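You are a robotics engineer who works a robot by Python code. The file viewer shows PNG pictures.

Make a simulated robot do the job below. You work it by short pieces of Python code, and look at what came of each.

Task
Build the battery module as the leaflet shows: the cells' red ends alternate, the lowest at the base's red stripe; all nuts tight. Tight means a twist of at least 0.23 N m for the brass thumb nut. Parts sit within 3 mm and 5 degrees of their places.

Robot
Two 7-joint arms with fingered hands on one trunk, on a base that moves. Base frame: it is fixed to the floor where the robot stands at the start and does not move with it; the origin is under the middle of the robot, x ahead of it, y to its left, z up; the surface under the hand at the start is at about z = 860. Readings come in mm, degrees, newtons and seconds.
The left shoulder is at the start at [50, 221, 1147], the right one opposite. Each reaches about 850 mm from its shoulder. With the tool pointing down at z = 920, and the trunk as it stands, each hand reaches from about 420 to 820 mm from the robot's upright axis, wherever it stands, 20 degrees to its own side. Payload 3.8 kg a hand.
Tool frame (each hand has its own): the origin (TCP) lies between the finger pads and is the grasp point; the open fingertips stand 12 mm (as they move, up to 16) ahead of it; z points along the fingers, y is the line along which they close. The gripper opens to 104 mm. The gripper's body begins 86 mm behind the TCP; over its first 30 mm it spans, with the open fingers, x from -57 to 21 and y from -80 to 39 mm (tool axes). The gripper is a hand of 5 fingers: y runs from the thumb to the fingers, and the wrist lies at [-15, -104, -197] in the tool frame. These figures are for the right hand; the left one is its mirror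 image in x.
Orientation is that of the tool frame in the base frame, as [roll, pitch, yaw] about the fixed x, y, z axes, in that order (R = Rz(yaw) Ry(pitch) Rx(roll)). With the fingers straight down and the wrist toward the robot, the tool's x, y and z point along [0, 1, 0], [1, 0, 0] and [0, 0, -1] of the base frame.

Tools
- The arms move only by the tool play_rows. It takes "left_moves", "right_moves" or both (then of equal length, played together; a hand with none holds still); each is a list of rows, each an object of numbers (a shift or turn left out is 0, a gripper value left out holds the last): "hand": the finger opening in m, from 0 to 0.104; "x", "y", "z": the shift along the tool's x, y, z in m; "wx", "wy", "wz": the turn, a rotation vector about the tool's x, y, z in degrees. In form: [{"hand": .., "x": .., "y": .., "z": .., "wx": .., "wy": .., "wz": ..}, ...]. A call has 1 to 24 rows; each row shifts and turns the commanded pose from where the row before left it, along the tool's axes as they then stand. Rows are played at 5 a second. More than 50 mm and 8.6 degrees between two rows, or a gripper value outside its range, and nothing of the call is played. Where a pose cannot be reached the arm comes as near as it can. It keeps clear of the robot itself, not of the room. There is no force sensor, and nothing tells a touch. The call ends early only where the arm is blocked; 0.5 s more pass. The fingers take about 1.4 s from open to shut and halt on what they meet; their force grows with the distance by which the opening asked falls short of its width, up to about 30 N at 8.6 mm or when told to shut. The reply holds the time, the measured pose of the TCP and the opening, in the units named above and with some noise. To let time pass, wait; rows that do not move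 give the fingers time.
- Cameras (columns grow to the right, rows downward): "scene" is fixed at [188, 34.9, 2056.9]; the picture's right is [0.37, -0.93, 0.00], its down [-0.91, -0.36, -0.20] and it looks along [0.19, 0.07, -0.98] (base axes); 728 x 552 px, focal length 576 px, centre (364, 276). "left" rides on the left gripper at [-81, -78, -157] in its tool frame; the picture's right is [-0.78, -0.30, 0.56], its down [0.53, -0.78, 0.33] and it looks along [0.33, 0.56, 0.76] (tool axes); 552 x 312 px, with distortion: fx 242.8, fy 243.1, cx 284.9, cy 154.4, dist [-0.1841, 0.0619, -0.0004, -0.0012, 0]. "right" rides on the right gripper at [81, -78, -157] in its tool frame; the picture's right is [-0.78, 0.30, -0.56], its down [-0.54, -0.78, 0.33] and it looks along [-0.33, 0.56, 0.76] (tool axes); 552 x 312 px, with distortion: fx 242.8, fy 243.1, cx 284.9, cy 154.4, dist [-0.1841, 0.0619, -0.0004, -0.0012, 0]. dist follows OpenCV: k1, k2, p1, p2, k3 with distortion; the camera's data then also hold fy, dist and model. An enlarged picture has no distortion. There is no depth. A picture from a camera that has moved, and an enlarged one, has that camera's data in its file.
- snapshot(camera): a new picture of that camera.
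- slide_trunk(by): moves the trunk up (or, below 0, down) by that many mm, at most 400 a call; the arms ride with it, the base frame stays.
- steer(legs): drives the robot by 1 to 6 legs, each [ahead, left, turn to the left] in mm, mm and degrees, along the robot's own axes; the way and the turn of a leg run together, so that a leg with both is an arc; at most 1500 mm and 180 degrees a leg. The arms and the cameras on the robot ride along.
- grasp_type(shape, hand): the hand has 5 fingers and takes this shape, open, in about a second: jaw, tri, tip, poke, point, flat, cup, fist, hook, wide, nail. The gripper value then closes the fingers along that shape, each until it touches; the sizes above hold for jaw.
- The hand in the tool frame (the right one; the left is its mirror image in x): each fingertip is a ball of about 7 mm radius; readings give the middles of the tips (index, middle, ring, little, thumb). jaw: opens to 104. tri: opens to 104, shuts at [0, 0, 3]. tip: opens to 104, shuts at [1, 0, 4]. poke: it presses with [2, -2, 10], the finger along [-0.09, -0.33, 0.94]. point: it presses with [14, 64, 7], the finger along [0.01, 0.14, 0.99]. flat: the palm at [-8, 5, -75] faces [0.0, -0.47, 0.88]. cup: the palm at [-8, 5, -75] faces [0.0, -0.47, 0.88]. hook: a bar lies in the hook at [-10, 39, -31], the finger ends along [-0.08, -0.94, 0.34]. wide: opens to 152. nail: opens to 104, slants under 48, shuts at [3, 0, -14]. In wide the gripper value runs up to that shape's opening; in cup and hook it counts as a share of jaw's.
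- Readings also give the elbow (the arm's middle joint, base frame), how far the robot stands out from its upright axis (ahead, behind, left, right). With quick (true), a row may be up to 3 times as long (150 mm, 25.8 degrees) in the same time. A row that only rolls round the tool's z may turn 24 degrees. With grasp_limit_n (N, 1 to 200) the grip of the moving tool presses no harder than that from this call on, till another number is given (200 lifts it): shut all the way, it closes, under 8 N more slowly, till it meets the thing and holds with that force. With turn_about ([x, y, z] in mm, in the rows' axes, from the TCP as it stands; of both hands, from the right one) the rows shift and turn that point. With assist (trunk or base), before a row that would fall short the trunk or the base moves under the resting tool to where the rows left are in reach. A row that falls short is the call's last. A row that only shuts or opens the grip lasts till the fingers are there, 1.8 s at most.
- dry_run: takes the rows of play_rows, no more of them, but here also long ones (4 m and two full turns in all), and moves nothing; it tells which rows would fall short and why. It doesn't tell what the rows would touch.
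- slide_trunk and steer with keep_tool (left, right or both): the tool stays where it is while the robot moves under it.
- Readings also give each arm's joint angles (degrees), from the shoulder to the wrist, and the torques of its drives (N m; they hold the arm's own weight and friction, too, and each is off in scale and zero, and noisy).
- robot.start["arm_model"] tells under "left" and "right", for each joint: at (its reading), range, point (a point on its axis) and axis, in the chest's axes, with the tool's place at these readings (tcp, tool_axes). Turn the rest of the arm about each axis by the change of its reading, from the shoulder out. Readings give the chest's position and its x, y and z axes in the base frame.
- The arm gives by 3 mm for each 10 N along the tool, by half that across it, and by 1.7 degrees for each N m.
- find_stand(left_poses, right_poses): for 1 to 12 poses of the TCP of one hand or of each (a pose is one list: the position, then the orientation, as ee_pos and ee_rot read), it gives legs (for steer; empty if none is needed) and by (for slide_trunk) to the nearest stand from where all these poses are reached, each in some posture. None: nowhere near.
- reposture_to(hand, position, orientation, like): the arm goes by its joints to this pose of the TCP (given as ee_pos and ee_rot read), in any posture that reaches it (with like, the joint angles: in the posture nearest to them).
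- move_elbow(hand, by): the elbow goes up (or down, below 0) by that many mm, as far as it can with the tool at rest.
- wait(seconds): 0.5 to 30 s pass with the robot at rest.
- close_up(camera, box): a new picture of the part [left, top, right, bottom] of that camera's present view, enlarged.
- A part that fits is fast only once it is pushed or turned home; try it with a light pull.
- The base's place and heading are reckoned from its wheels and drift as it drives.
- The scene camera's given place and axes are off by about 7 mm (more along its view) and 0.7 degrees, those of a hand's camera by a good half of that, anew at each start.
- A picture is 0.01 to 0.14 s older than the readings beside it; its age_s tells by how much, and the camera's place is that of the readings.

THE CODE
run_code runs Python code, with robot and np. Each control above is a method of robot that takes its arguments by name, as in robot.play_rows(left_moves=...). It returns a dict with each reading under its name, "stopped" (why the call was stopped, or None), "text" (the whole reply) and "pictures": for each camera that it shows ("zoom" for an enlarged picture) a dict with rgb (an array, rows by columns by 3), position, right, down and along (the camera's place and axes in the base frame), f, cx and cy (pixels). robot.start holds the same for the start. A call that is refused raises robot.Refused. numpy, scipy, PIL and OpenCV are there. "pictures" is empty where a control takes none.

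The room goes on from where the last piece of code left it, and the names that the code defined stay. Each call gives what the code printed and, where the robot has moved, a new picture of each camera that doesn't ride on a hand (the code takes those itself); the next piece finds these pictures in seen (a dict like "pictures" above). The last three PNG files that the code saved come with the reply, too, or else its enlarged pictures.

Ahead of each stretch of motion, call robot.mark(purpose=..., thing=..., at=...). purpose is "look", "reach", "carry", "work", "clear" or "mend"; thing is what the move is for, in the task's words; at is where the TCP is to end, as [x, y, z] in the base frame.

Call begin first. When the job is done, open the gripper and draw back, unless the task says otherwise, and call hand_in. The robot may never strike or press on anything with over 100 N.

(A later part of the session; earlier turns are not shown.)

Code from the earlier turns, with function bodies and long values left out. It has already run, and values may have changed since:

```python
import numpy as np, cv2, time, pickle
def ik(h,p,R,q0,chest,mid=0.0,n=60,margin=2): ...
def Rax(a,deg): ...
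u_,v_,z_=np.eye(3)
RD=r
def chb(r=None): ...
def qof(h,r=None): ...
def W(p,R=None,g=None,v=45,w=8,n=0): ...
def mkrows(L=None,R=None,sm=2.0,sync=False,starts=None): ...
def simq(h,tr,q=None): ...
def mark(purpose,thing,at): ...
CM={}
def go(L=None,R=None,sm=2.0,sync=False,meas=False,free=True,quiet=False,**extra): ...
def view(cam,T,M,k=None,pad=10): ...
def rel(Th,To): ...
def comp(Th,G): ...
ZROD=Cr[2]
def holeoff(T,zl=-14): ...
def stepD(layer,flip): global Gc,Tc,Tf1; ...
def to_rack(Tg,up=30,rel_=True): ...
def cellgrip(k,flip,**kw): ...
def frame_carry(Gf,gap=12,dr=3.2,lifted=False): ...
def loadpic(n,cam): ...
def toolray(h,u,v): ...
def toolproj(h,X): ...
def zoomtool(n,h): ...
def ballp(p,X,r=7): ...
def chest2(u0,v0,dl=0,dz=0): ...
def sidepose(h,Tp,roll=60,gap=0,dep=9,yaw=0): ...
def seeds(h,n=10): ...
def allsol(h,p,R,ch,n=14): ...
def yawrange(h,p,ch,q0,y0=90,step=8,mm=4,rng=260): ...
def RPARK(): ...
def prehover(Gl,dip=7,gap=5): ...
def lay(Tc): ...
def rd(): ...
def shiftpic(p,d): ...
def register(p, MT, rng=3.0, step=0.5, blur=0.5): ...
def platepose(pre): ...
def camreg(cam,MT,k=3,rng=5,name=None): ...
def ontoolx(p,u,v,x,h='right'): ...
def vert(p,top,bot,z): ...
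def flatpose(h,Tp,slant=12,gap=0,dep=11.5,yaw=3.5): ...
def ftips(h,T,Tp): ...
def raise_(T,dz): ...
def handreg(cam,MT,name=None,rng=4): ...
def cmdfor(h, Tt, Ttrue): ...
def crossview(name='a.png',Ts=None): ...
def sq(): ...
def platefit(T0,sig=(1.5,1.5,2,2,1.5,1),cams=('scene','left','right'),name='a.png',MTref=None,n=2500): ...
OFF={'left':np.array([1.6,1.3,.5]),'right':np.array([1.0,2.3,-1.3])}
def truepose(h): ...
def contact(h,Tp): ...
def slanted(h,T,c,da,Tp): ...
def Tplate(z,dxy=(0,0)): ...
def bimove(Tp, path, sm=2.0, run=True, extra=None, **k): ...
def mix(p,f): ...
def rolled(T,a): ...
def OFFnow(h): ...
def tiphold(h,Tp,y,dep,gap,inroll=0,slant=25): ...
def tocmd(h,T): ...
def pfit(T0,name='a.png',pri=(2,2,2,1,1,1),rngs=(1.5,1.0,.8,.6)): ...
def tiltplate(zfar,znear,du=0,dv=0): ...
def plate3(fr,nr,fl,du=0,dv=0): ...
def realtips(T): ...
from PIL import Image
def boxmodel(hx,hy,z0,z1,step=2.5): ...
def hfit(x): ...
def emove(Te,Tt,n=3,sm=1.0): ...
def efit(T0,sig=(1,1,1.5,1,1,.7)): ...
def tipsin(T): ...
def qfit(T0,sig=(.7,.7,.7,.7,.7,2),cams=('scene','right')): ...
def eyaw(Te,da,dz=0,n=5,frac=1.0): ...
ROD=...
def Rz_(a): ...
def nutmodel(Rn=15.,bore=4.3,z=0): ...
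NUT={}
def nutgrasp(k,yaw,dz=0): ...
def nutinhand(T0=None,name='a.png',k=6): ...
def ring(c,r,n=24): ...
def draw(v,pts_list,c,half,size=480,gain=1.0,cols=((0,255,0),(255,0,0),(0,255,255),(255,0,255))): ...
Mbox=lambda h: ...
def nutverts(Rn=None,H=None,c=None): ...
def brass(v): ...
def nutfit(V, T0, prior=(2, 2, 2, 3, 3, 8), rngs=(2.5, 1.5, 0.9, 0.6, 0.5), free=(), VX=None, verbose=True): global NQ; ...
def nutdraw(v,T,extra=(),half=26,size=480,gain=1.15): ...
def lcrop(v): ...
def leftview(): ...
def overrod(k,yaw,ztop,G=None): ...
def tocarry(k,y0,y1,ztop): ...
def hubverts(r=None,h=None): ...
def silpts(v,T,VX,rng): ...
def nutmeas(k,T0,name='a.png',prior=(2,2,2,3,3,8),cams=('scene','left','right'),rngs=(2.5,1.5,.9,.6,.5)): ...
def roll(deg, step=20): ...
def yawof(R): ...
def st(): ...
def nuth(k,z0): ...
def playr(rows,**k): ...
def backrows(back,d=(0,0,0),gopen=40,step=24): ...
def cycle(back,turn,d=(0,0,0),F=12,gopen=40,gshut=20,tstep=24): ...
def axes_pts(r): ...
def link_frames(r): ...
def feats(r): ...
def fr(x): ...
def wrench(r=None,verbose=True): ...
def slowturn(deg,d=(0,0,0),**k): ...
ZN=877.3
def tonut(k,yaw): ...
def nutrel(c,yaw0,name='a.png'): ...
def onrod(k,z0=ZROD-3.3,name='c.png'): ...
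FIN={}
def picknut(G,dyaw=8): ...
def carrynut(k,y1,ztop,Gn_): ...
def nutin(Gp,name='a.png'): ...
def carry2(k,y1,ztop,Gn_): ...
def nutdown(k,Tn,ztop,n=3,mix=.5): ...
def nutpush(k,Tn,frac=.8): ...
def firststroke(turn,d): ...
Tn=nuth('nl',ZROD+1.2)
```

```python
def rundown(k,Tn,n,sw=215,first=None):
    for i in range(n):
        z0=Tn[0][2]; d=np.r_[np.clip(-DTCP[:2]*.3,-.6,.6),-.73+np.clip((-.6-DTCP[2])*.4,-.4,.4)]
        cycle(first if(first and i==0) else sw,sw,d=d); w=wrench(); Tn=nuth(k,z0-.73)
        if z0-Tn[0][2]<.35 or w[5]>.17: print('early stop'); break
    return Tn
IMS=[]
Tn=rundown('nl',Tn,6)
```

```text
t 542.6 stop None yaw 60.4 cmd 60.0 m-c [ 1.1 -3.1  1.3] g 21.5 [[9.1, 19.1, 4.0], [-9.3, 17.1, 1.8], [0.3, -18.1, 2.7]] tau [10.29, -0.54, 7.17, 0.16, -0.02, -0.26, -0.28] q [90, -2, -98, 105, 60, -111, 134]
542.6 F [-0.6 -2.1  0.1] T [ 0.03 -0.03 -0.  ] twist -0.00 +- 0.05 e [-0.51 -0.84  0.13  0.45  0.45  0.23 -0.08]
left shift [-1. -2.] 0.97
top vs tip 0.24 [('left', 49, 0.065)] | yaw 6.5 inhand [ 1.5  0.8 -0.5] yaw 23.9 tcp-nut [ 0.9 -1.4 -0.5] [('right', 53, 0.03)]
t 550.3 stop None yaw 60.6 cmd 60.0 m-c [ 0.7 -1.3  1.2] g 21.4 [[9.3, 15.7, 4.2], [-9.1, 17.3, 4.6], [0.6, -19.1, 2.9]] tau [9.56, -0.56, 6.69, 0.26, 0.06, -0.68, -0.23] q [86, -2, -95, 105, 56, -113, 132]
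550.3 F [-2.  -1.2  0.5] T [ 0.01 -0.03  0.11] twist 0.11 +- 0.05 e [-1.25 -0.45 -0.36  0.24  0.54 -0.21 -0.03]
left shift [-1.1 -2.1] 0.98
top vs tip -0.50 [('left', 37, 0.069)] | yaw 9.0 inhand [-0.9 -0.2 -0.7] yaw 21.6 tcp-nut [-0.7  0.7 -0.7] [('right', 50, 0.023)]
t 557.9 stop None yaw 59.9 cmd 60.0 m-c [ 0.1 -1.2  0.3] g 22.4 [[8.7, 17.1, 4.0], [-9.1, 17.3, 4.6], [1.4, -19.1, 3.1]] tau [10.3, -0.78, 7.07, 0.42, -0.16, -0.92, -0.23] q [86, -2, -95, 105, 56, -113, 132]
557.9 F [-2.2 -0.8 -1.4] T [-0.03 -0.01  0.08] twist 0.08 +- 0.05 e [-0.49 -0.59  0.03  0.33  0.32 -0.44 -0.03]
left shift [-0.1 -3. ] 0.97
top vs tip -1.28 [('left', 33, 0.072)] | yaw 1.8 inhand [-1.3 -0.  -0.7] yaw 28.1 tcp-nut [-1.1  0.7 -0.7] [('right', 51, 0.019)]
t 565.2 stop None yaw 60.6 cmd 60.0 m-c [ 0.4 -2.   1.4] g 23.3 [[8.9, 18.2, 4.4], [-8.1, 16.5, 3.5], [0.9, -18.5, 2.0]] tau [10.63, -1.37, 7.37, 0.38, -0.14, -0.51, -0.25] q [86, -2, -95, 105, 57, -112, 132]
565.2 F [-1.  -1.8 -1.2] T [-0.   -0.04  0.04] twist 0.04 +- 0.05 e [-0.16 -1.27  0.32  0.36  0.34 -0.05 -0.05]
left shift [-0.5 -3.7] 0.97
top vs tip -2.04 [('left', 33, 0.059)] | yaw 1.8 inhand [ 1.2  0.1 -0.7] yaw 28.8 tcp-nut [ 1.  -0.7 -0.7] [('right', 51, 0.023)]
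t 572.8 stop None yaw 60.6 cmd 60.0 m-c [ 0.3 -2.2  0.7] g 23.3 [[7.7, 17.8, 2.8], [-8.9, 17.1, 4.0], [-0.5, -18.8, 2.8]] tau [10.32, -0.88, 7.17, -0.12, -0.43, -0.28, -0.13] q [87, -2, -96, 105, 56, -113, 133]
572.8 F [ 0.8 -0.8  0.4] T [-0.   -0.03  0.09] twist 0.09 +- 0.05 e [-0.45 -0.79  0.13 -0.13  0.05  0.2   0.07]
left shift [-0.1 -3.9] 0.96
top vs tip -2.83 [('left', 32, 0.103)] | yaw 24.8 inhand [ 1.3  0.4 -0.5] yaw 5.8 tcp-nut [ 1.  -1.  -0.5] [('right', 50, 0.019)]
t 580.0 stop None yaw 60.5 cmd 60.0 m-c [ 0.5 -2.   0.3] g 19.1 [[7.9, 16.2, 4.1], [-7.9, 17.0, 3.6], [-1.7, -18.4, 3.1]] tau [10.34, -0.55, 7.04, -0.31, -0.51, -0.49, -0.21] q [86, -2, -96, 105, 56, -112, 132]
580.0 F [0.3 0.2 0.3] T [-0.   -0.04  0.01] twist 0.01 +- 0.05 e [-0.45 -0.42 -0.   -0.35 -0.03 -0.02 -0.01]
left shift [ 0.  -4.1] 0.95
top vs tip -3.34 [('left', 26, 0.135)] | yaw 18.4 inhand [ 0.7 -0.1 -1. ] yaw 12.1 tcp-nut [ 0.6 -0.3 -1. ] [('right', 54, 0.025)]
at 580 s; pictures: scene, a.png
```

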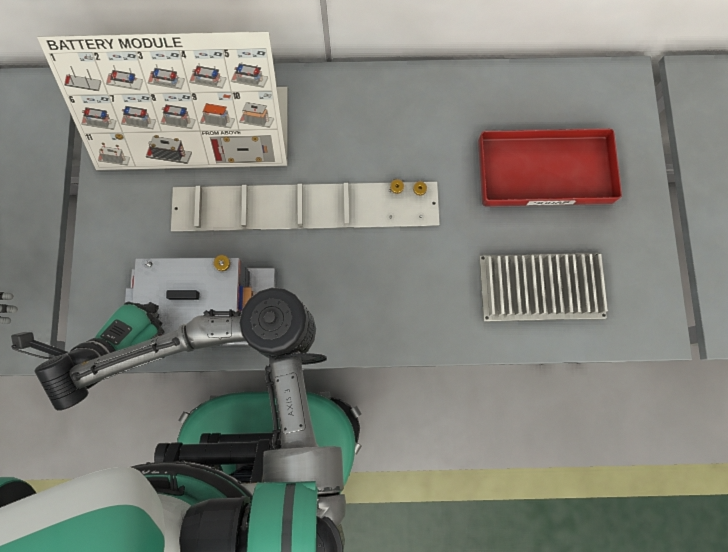

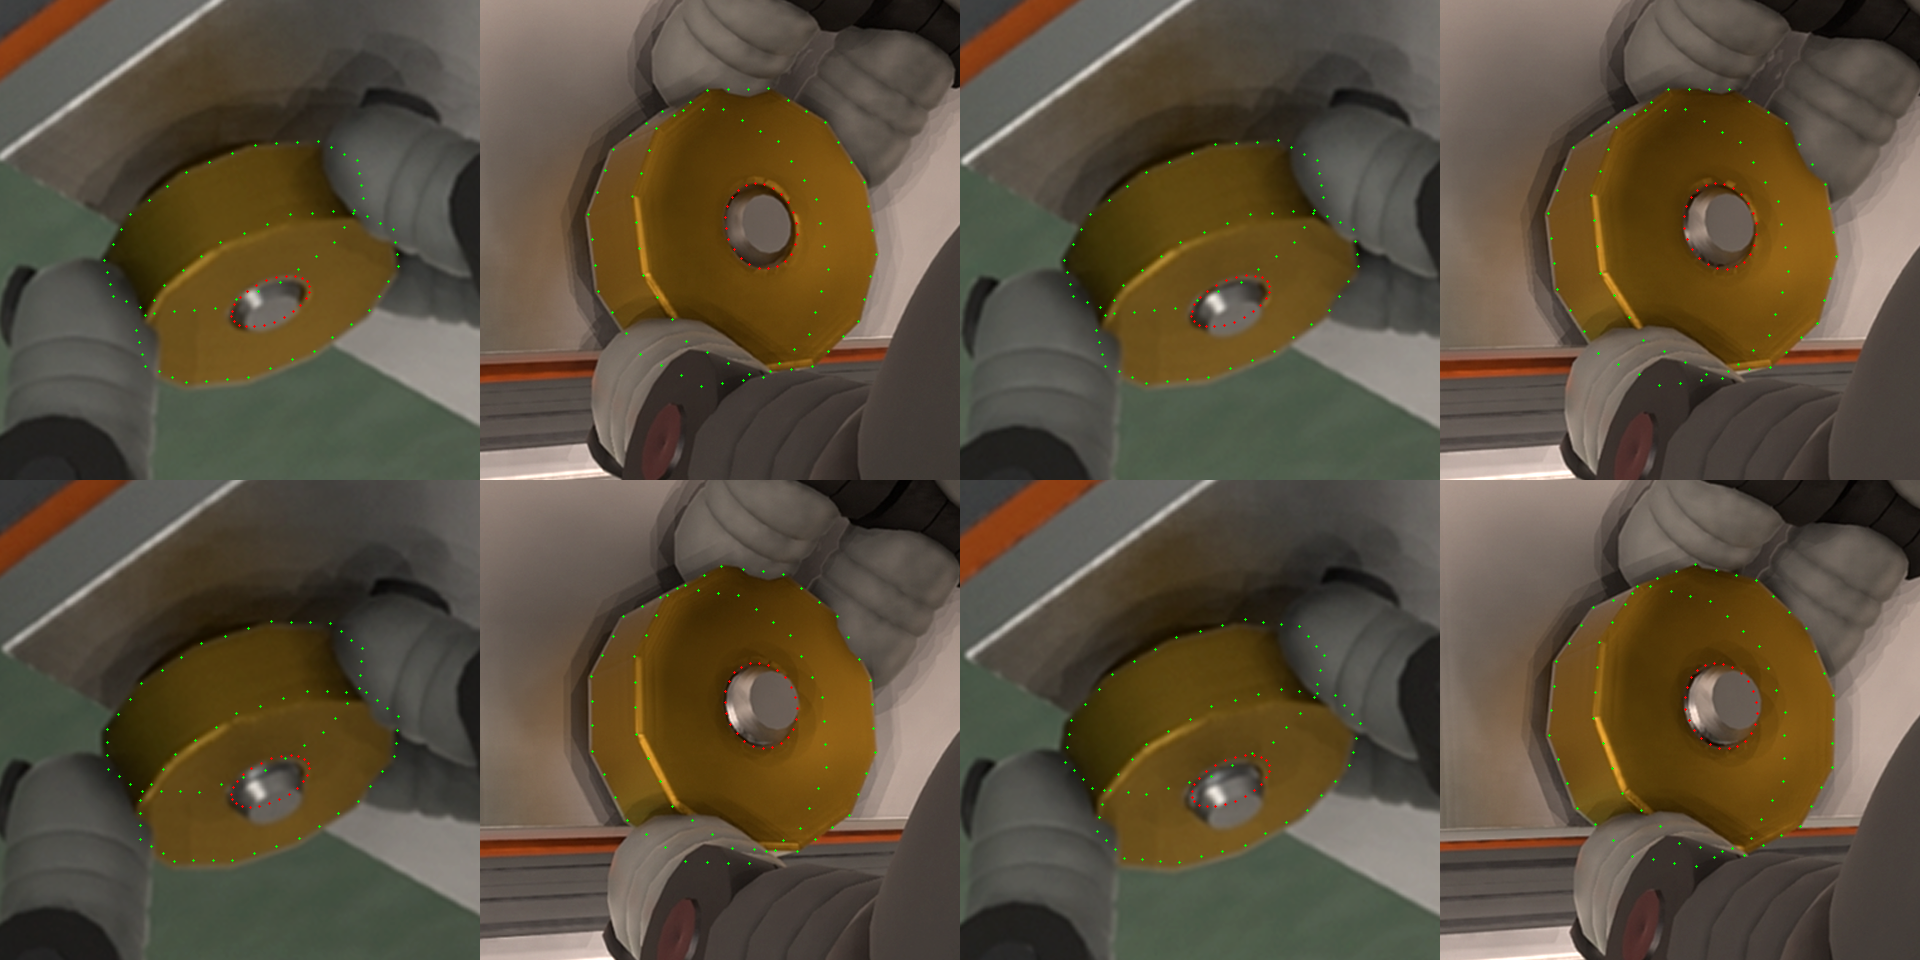

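```python
def tighten(k,Tn,back,steps,goal=.38,F=25):
    d=np.r_[np.clip(-DTCP[:2]*.3,-.6,.6),np.clip(-.8-DTCP[2],-.8,.8)]
    playr(backrows(back,d)+[{'hand':.016}]+roll(steps[0],14),grasp_limit_n=F); w=wrench(); Tn=nuth(k,Tn[0][2]-.05)
    for a in steps[1:]:
        if w[5]>goal: break
        playr(roll(a,14)); w=wrench(); Tn=nuth(k,Tn[0][2]-.05)
    return Tn,w
IMS=[]
Tn,w=tighten('nl',Tn,200,[24,24,24,24,24,24,24])
```

```text
t 585.7 stop None yaw 236.4 cmd 236.0 m-c [-0.4 -2.4  1.1] g 20.0 [[9.4, 16.1, 3.7], [-10.0, 15.9, 3.3], [-1.5, -19.1, 3.4]] tau [12.05, -0.43, 7.59, 0.84, 0.89, 0.37, -0.25] q [84, 11, -90, 84, 118, -78, -78]
585.7 F [-0.4  1.4  1. ] T [ 0.   -0.02 -0.04] twist -0.04 +- 0.05 e [-1.04 -0.35 -0.11  0.51  0.12  0.14 -0.05]
left shift [-0.8 -3.6] 0.94
top vs tip -3.40 [('left', 39, 0.113)] | yaw 22.3 inhand [-0.7 -1.2 -0.7] yaw 4.1 tcp-nut [-0.  -1.4 -0.7] [('right', 55, 0.024)]
t 587.0 stop None yaw 212.3 cmd 212.0 m-c [ 1.  -3.3  0.3] g 20.4 [[8.9, 16.8, 3.6], [-8.4, 16.0, 2.8], [-1.5, -19.1, 3.4]] tau [12.71, -0.01, 8.62, 0.91, 0.86, 0.73, -0.06] q [85, 20, -92, 96, 112, -62, -54]
587.0 F [ 0.6  1.1 -1.3] T [ 0.03 -0.03  0.13] twist 0.13 +- 0.05 e [ 0.08 -0.25  0.58  0.68  0.27  0.18  0.14]
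left shift [-0.9 -3.6] 0.94
top vs tip -3.43 [('left', 26, 0.05)] | yaw 29.5 inhand [ 0.4 -0.7 -0.3] yaw 2.8 tcp-nut [-0.8 -0.1 -0.3] [('right', 54, 0.02)]
t 588.1 stop None yaw 188.3 cmd 188.0 m-c [-0.  -2.7  0.9] g 20.8 [[8.0, 16.5, 4.3], [-9.9, 16.4, 3.6], [-1.5, -19.1, 3.4]] tau [11.53, 0.72, 8.39, -0.22, 0.39, 0.89, -0.17] q [90, 25, -97, 107, 98, -47, -22]
588.1 F [ 0.1  0.  -0.6] T [-0.03  0.04  0.01] twist 0.01 +- 0.05 e [-0.51  0.17  0.3  -0.12  0.15  0.05  0.03]
left shift [-0.8 -1.4] 0.95
top vs tip -3.43 [('left', 23, 0.152)] | yaw 8.5 inhand [-0.3 -1.1 -0.3] yaw 29.8 tcp-nut [-1.  -0.4 -0.3] [('right', 50, 0.02)]
t 589.2 stop None yaw 164.3 cmd 164.0 m-c [-0.1 -1.9  1.2] g 19.3 [[8.9, 16.3, 3.7], [-9.1, 16.2, 4.8], [-1.5, -19.1, 3.4]] tau [10.74, 0.19, 7.53, -0.66, 0.07, 0.75, -0.17] q [95, 26, -103, 116, 74, -43, 22]
589.2 F [0.3 0.1 1. ] T [0.04 0.06 0.01] twist 0.01 +- 0.05 e [-0.77 -0.55 -0.35 -0.25  0.23 -0.09  0.03]
left shift [-0.6 -1.6] 0.96
top vs tip -3.26 [('left', 3, 0.074)] | yaw 15.0 inhand [-0.1 -0.9 -0.5] yaw 29.3 tcp-nut [-0.9  0.2 -0.5] [('right', 52, 0.022)]
t 590.4 stop None yaw 140.4 cmd 140.0 m-c [ 0.3 -1.4  0.4] g 19.9 [[8.9, 16.3, 3.7], [-7.7, 16.2, 4.6], [-1.5, -19.1, 3.4]] tau [10.49, 0.5, 7.91, -0.29, -0.35, 0.7, -0.05] q [93, 24, -101, 122, 53, -57, 59]
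590.4 F [0.9 0.6 0.1] T [0.04 0.04 0.12] twist 0.12 +- 0.05 e [-0.58 -0.16  0.27 -0.15  0.15  0.19  0.15]
left shift [-0.8 -1.5] 0.95
top vs tip -3.55 [('left', 13, 0.19)] | yaw 25.7 inhand [ 0.4 -0.7 -0.5] yaw 24.7 tcp-nut [-0.3  0.7 -0.5] [('right', 53, 0.025)]
t 591.5 stop None yaw 116.7 cmd 116.0 m-c [-0.1 -1.2  0.1] g 20.2 [[8.9, 16.3, 3.7], [-8.3, 16.0, 3.8], [-1.5, -19.1, 3.4]] tau [10.73, 0.88, 7.51, -0.14, -0.51, 0.27, -0.09] q [92, 18, -100, 122, 47, -76, 86]
591.5 F [ 0.6 -0.4 -0. ] T [0.04 0.03 0.1 ] twist 0.10 +- 0.05 e [-0.18  0.25  0.1   0.05  0.18  0.12  0.11]
left shift [-0.6 -1.7] 0.96
top vs tip -3.42 [('left', 30, 0.106)] | yaw 3.6 inhand [ 0.7 -0.5 -0.9] yaw 23.1 tcp-nut [ 0.4  0.8 -0.9] [('right', 55, 0.028)]
t 592.6 stop None yaw 92.6 cmd 92.0 m-c [ 1.5 -1.6  1.1] g 19.9 [[7.9, 15.9, 4.4], [-8.3, 16.0, 3.8], [-2.5, -19.3, 3.5]] tau [10.55, 0.49, 7.84, -0.51, -0.66, -0.11, 0.07] q [90, 9, -98, 117, 48, -94, 107]
592.6 F [ 1.  -0.1 -0.6] T [ 0.06 -0.01  0.31] twist 0.31 +- 0.05 e [-0.3   0.08  0.6  -0.41  0.02  0.05  0.27]
left shift [-0.2 -2. ] 0.94
top vs tip -3.54 [('left', 36, 0.079)] | yaw 13.7 inhand [ 0.6 -0.7 -0.2] yaw 18.9 tcp-nut [ 0.6  0.7 -0.2] [('right', 51, 0.02)]
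at 593 s; pictures: scene, a.png
```

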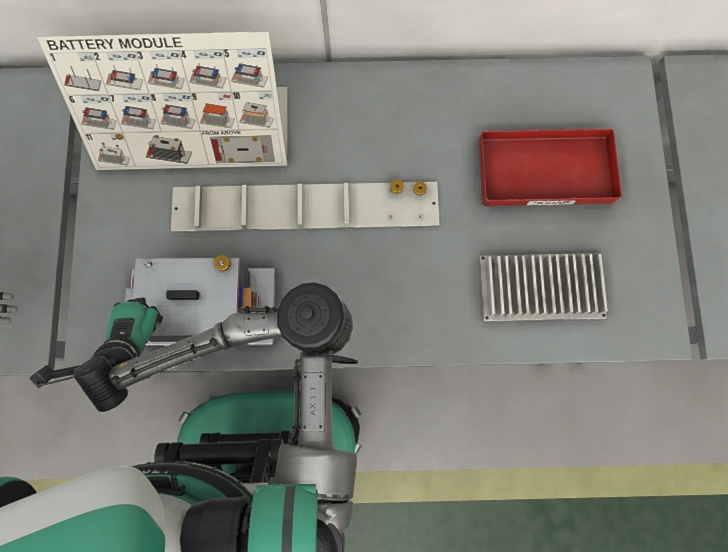

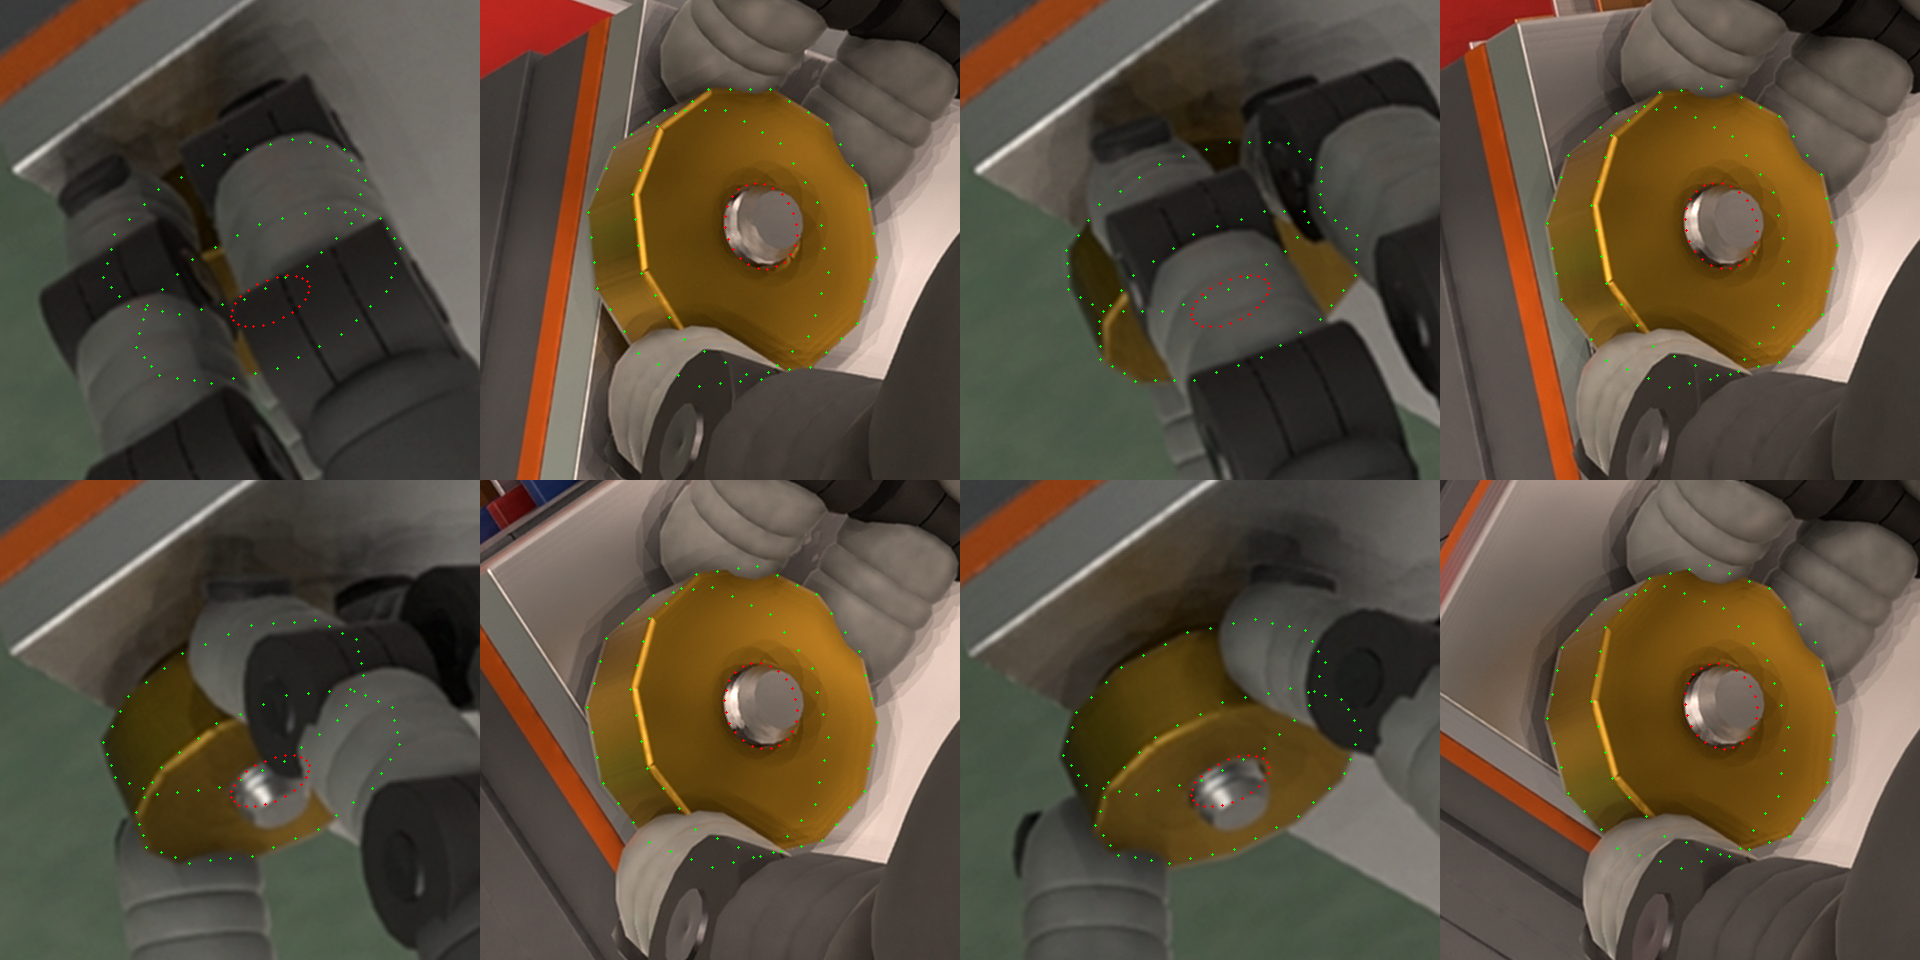

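```python
IMS=[]
for a in(17,17):
    playr(roll(a,9)); w=wrench(); Tn=nuth('nl',Tn[0][2])
    if w[5]>.42: break
```

```text
t 593.8 stop None yaw 76.1 cmd 75.0 m-c [ 0.8 -2.5  1.5] g 20.0 [[8.5, 15.9, 3.5], [-9.1, 15.9, 4.3], [-3.5, -19.0, 1.4]] tau [10.29, -0.79, 7.85, -0.36, -0.65, -0.1, 0.26] q [87, 3, -96, 112, 51, -106, 120]
593.8 F [ 2.2 -1.  -0.2] T [ 0.01 -0.03  0.51] twist 0.51 +- 0.05 e [-0.5  -0.82  0.71 -0.43 -0.05  0.22  0.46]
left shift [-0.1 -1.8] 0.95
top vs tip -3.59 [('left', 39, 0.066)] | yaw 8.3 inhand [ 0.3 -0.4  0.2] yaw 7.8 tcp-nut [0.4 0.3 0.2] [('right', 52, 0.023)]
at 594 s; pictures: scene, a.png
```

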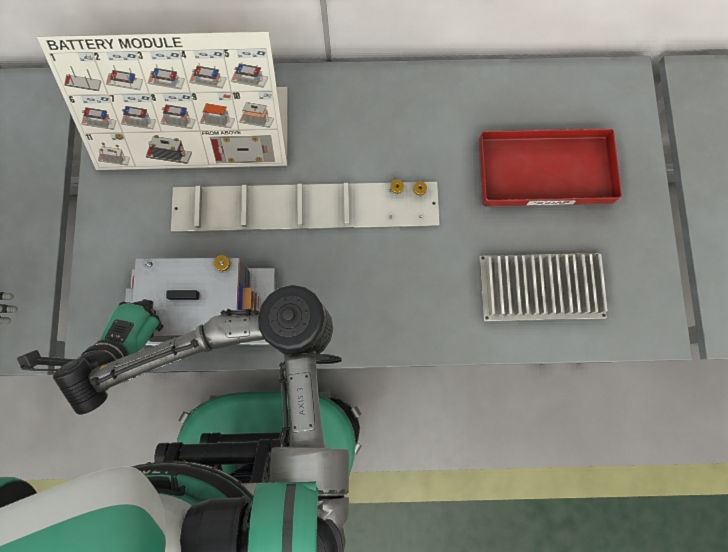

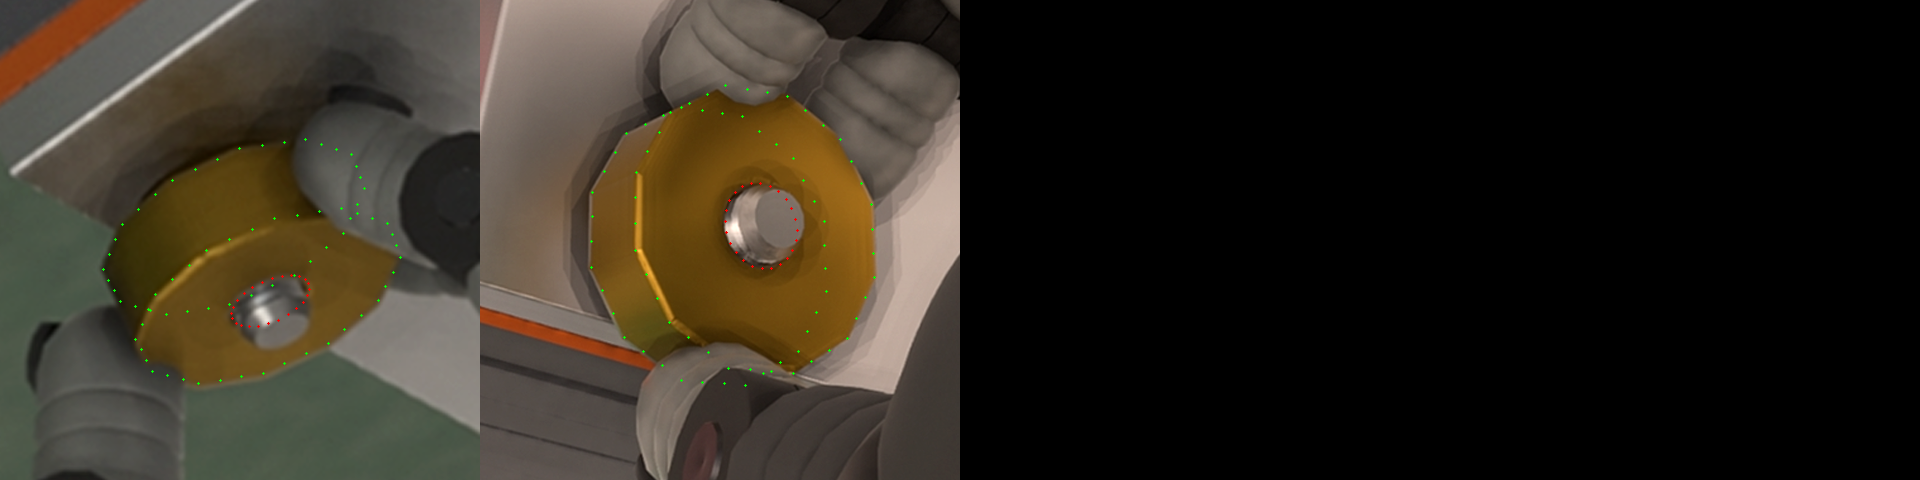

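```python
mark('clear','brass thumb nut',CM['right'][0]+[0,0,22])
playr([{'hand':.042}]); wrench()
VO={'nl':shiftpic(view('right',(Tn[0]-[0,0,6],np.eye(3)),Mbox(20),k=6),OFF['right'])}
def tonut(k,yaw):
    p,R=CM['right']; y0=yawof(R); Tg=(np.r_[NUT[k][0][:2],ZN+22],Rz_(yaw)); Y=lambda s:Rz_(y0+s*(yaw-y0)); kw=dict(v=48,w=8.45); pf=Tg[0]-[.5,3.,-.9]
    s_=max(.45,(-130-p[0])/(pf[0]-p[0]))
    WRr=[W(p+[0,0,22],Y(.04),g=44,n=2),W(p+(pf-p)*[.06,.06,0]+[0,0,44],Y(.16),**kw),W(np.r_[(p+(pf-p)*s_)[:2],1044.],Y(.62),**kw),W(pf+[-25,-10,42],Y(.95),**kw),W(pf,Tg[1],n=2,w=8.45)]
    kw,trs=mkrows(None,WRr,starts=CM,sm=1.5); Q,E=simq('right',trs['right'][1]); print(len(Q),Q[-1].round(0),E.max().round(1),max(abs(r['wz']) for r in kw['right_moves']),[p_.round(0).astype(int).tolist() for p_,_,_ in trs['right'][1][:11]])
    r=robot.dry_run(**kw); assert 'every row' in r['text'],r['text']
    return WRr,Tg
WRr,Tg=tonut('n1',74)
mark('reach','brass thumb nut',Tg[0])
go(None,WRr,sm=1.5,free=False); st()
Tn4,G=nutrel(np.r_[NUT['n1'][0][:2],ZN],13.7,'b.png')
A={}
for k in('fr','nl'): FIN[k],A[k]=onrod(k,name=None)
Image.fromarray(np.vstack(list(A.values()))).save('a.png')
```

```text
t 595.5 stop None yaw 75.5 cmd 75.0 m-c [ 0.6 -1.9  1.3] g 42.9 [[8.7, 28.1, 3.7], [-9.1, 28.1, 3.6], [0.2, -28.3, 1.9]] tau [10.74, 0.33, 7.31, 0.09, -0.55, -0.3, -0.2] q [87, 3, -96, 111, 51, -106, 120]
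595.5 F [-0.  -0.1 -0.3] T [0.03 0.   0.  ] twist 0.00 +- 0.05 e [-0.04  0.3   0.17  0.01  0.04  0.03 -0.  ]
18 [ 78.  46. -97.  58.  64. -40.  44.] 0.0 0.1052 [[-362, 320, 1011], [-362, 320, 1020], [-352, 326, 1035], [-320, 346, 1049], [-281, 371, 1049], [-242, 396, 1048], [-202, 421, 1046], [-163, 445, 1045], [-124, 470, 1040], [-87, 494, 1025], [-51, 518, 1009]]
right rows 18 t 599.6 at [126.5 629.6 901.1] err [-1.24  1.23  0.94] [0.05 0.2  0.57] m-c [-1.2  1.2  0.9] g 42.5 q [80, 46, -100, 58, 66, -39, 43]
t 599.6 stop None yaw 74.6 cmd 74.0 m-c [-1.2  1.2  0.9] g 42.5 [[8.9, 28.3, 4.2], [-9.8, 29.6, 3.9], [-0.3, -29.2, 2.6]] tau [14.95, 3.02, 6.02, -1.12, -0.32, 0.7, -0.17] q [80, 46, -100, 58, 66, -39, 43]
nutfit p [127.82 631.35 876.17] rpy [-0.09  0.06 14.37] [('right', 60, 0.027)] []
in hand [-0.57 -0.41 23.67]
left shift [-0.8 -1.3] 0.98
fr off [ 0.06  0.01 -2.97] yaw 13.2 [('scene', 66, 0.038), ('left', 36, 0.05)]
left shift [-0.8 -1.3] 0.98
nl off [-0.12 -0.22 -3.46] yaw 10.0 [('scene', 68, 0.095), ('left', 51, 0.042)]
at 600 s; pictures: scene, b.png, a.png
```

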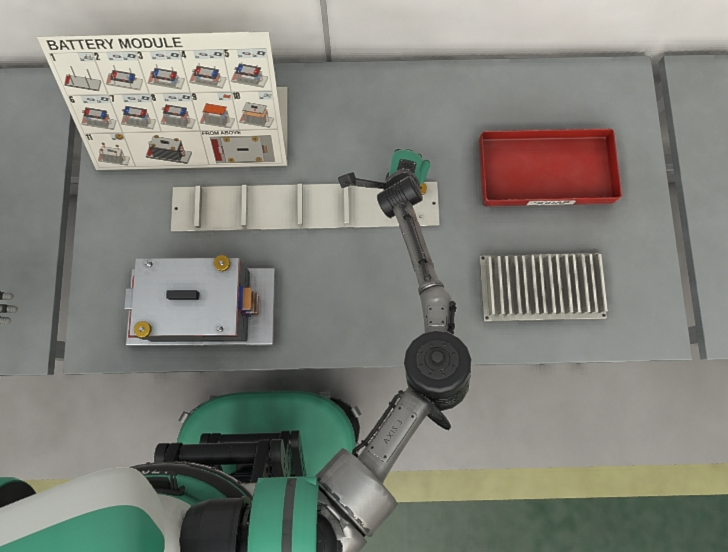

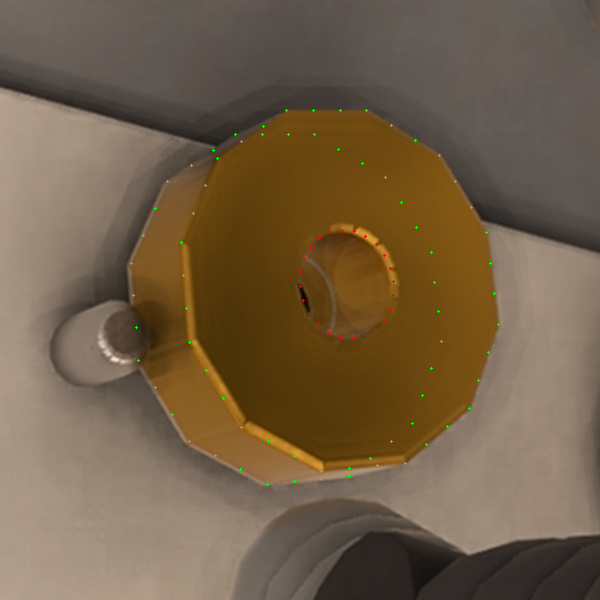

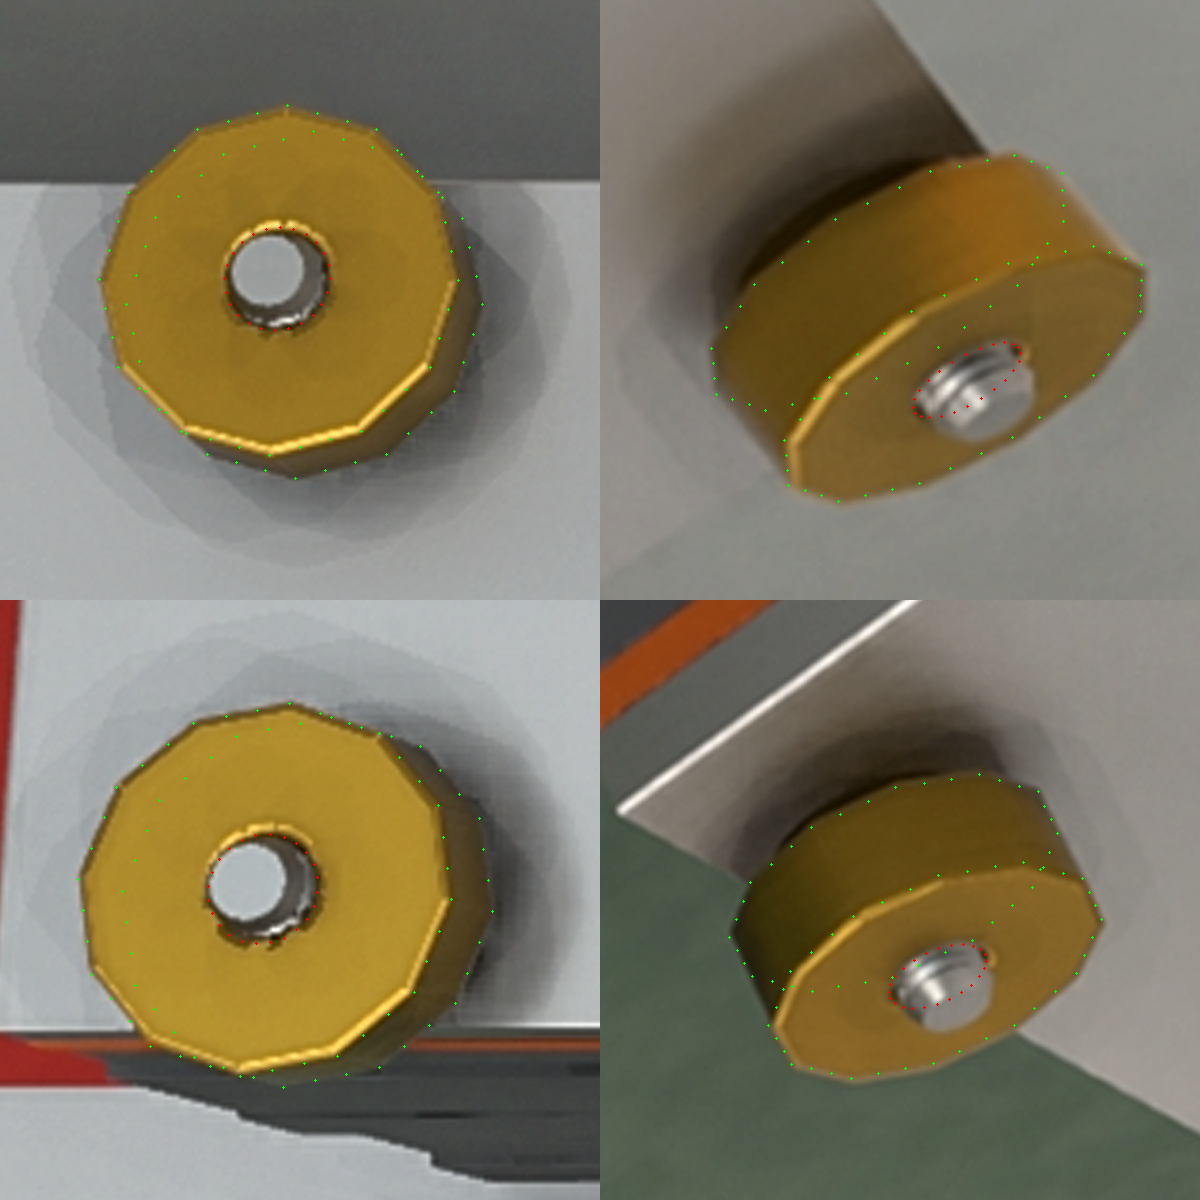

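```python
YL=[]
def nutyaw(k,n=3):
    out=[]
    for i in range(n):
        T0=FIN[k]; vs=view('scene',(T0[0]-[0,0,5],np.eye(3)),Mbox(20+i),k=6)
        T,_=nutfit([vs],T0,prior=(.5,.5,.01,.01,.01,20),rngs=(1.2,.8,.6,.5),verbose=False); out.append(np.degrees(np.arctan2(T[1][1,0],T[1][0,0]))%30)
    FIN[k]=(T0[0],T[1]); YL.append((RD['t'],k,round(float(np.mean(out)),2))); print(k,RD['t'],np.round(out,2),NQ); return np.mean(out)
for k in FIN: nutyaw(k)
Te,V2=platefit(Tplate(993),sig=(.7,.7,.5,.3,.3,.5),cams=('scene',),name='a.png'); print(holeoff(Te,-7.5))
```

```text
fr 599.6 [13.02 13.04 12.96] [('scene', 65, 0.038)]
nl 599.6 [9.41 9.21 9.49] [('scene', 68, 0.1)]
fit [('scene', 245, 'in 0.85')] sd [0.13 0.08 0.45 0.1  0.09 0.02] dk []
fit [('scene', 245, 'in 0.85')] sd [0.13 0.08 0.45 0.1  0.09 0.02] dk []
fit [('scene', 245, 'in 0.81')] sd [0.18 0.12 0.61 0.13 0.13 0.03] dk []
p [-289.06  382.02  991.74] rpy [ 0.07 -0.31 -1.64]
[[  0.74   0.98 -25.72]
 [  0.56   0.99 -25.87]
 [  0.75   1.18 -26.47]
 [  0.57   1.19 -26.61]]
at 600 s; pictures: a.png
```

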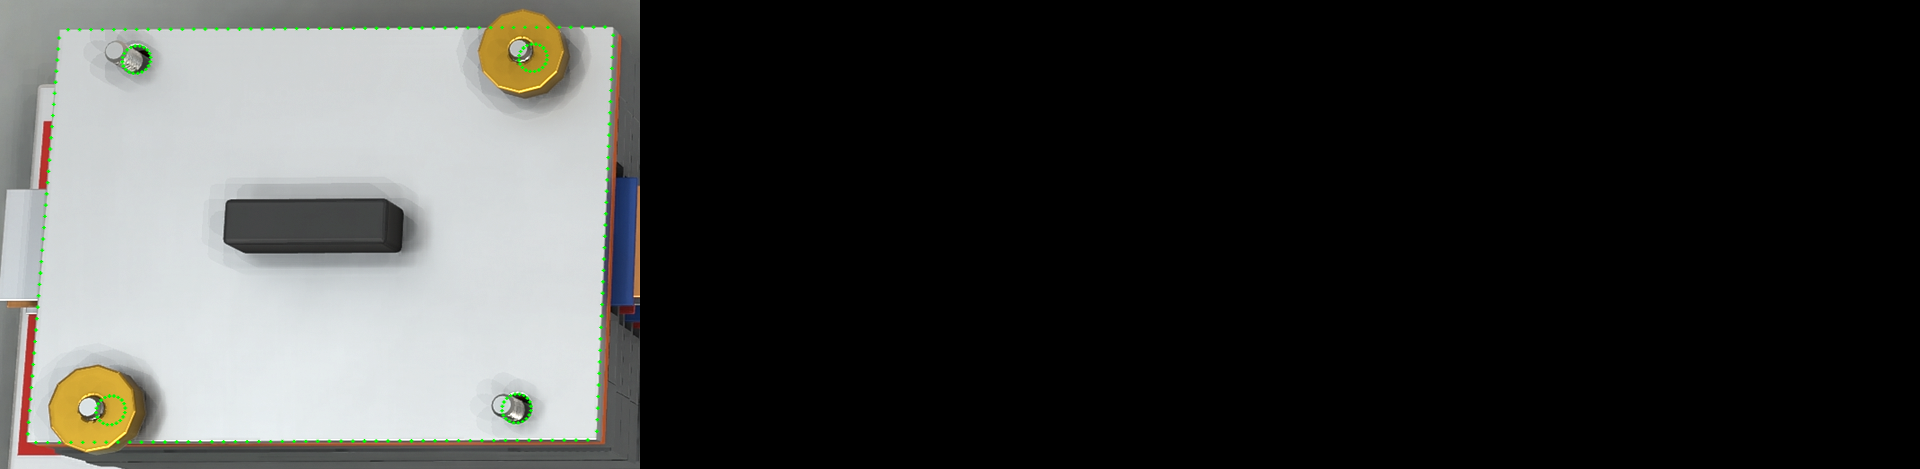

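```python
pc=picknut(G)
p,R=CM['right']; mark('carry','brass thumb nut',np.r_[ROD['fl'],ZROD+19])
go(None,[W(p+[0,0,14],Rz_(76),n=1),W(p+[-8,-4,38],Rz_(88),n=2,w=8.5)],sm=1.0,free=False); st()
Tn,Gn=nutin((np.array([0,.8,1.]),rel(truepose('right'),(np.zeros(3),Rax(z_,14+14-3)))[1]))
q=qof('right')
for a in(220,230,240,250): 
    qq,e=ik('right',np.r_[ROD['fl'],1012.],Rz_(a),np.array([90,0,-94,45,115,-95,-100.]),chb(),n=60); print(a,qq.round(0),round(e,2))
```

```text
right rows 4 t 600.8 at [126.4 628.5 878.4] err [-1.92  1.09  0.88] [0.08 0.22 0.62] m-c [-1.9  1.1  0.9] g 36.7 q [77, 44, -99, 55, 66, -36, 44]
t 600.8 stop None yaw 74.6 cmd 74.0 m-c [-1.9  1.1  0.9] g 36.7 [[9.7, 26.4, 4.6], [-9.2, 24.7, 3.2], [0.4, -25.9, 3.5]] tau [14.58, 3.21, 5.95, -1.11, -0.31, 0.77, -0.16] q [77, 44, -99, 55, 66, -36, 44]
t 602.1 stop None yaw 74.6 cmd 74.0 m-c [-1.6  1.1  0.9] g 25.4 [[8.9, 19.2, 2.3], [-8.9, 18.8, 3.0], [-0.6, -17.9, 1.6]] tau [14.99, 2.38, 6.26, -1.44, -0.25, 0.75, -0.19] q [77, 44, -99, 55, 66, -36, 44]
right rows 4 t 603.4 at [117.7 624.8 917.1] err [-2.66  1.36  1.6 ] [ 0.18 -0.21  0.54] m-c [-2.7  1.4  1.6] g 23.4 q [81, 49, -98, 60, 78, -36, 21]
t 603.4 stop None yaw 88.5 cmd 88.0 m-c [-2.7  1.4  1.6] g 23.4 [[9.1, 18.7, 4.2], [-9.9, 18.6, 3.9], [-0.2, -19.7, 2.5]] tau [14.18, 2.38, 7.13, -1.5, -0.02, 0.93, -0.23] q [81, 49, -98, 60, 78, -36, 21]
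nutfit p [118.08 627.81 914.96] rpy [-1.2  -2.06 27.46] [('right', 57, 0.021)] []
in hand [0.62 0.71 0.87] tilt [-2.4  0.1]
220 [ 86.   3. -88.  53. 121. -81. -84.] 0.0
230 [ 86.  -3. -88.  43. 121. -89. -95.] 0.0
240 [  86.  -10.  -89.   32.  121.  -97. -107.] 0.01
250 [  87.  -21.  -90.   14.  117. -106. -122.] 2.08
at 603 s; pictures: scene, a.png
```

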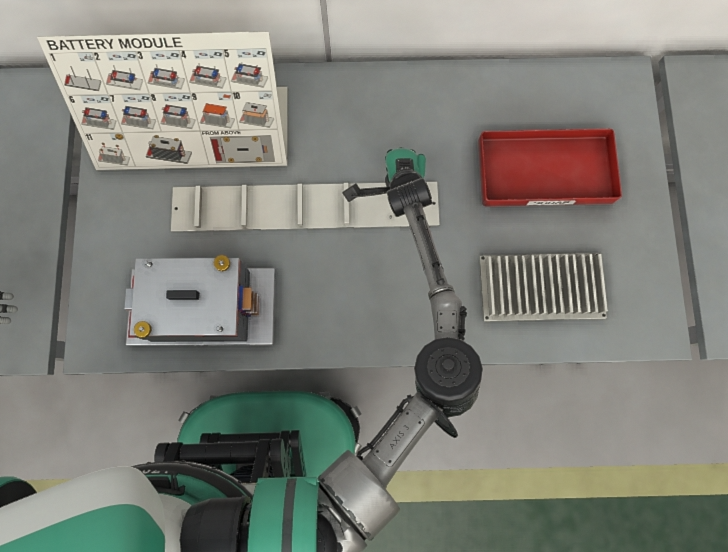

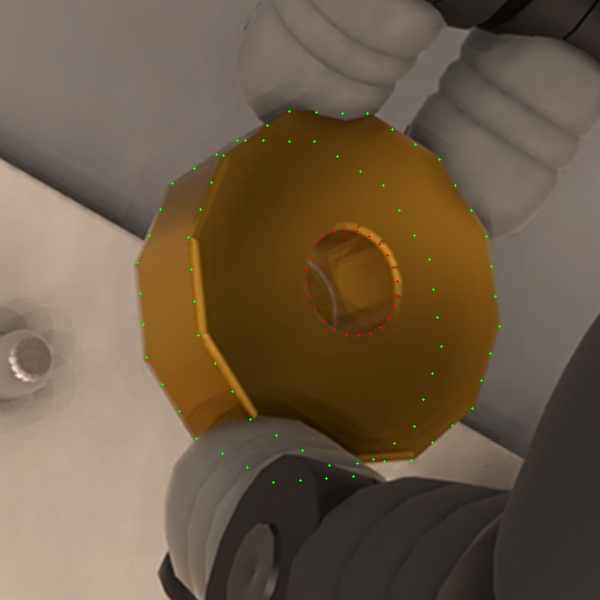

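```python
DCR=np.array([.8,.5,.5])
carry2('fl',230,ZROD+16.5,(Gn[0]+[-.5,0,.8],None))
Tn,V_,dk=nutmeas('fl',comp(truepose('right'),(Gn[0]+[0,0,1],Gn[1])))
```

```text
19 [ 86.  -3. -85.  44. 119. -91. -93.] 0.0 8.114286 [[112, 620, 924], [62, 602, 970], [3, 580, 1001], [-57, 557, 1032], [-116, 535, 1051], [-174, 514, 1049], [-233, 492, 1046], [-291, 470, 1044], [-341, 451, 1038], [-358, 445, 1028]]
right rows 19 t 607.7 at [-361.4  442.2 1029.6] err [-3.01 -2.76  1.52] [0.03 0.19 0.34] m-c [-3.  -2.8  1.5] g 23.6 q [86, -3, -84, 45, 118, -91, -93]
t 607.7 stop None yaw 230.3 cmd 230.0 m-c [-3.  -2.8  1.5] g 23.6 [[9.1, 18.7, 4.2], [-9.9, 18.6, 3.9], [-0.2, -19.7, 2.5]] tau [15.97, -0.38, 5.7, 0.63, 0.74, 0.05, -0.22] q [86, -3, -84, 45, 118, -91, -93]
[220.0, -20.0]
left shift [-0.6 -1.3] 0.97
nutfit p [-360.57  444.26 1027.04] rpy [ -0.41  -0.25 169.75] [('scene', 63, 0.17), ('left', 42, 0.025), ('right', 55, 0.018)] [[0.2, -0.67, -0.31]]
fl mouth off [-2.61 -0.43] top vs tip 16.64 tilt [ 0.2 -0.4] yaw 19.7
   in hand [0.56 0.69 1.77] tilt [ 0.6 -0.6] yaw 0.6
at 608 s; pictures: scene, a.png
```

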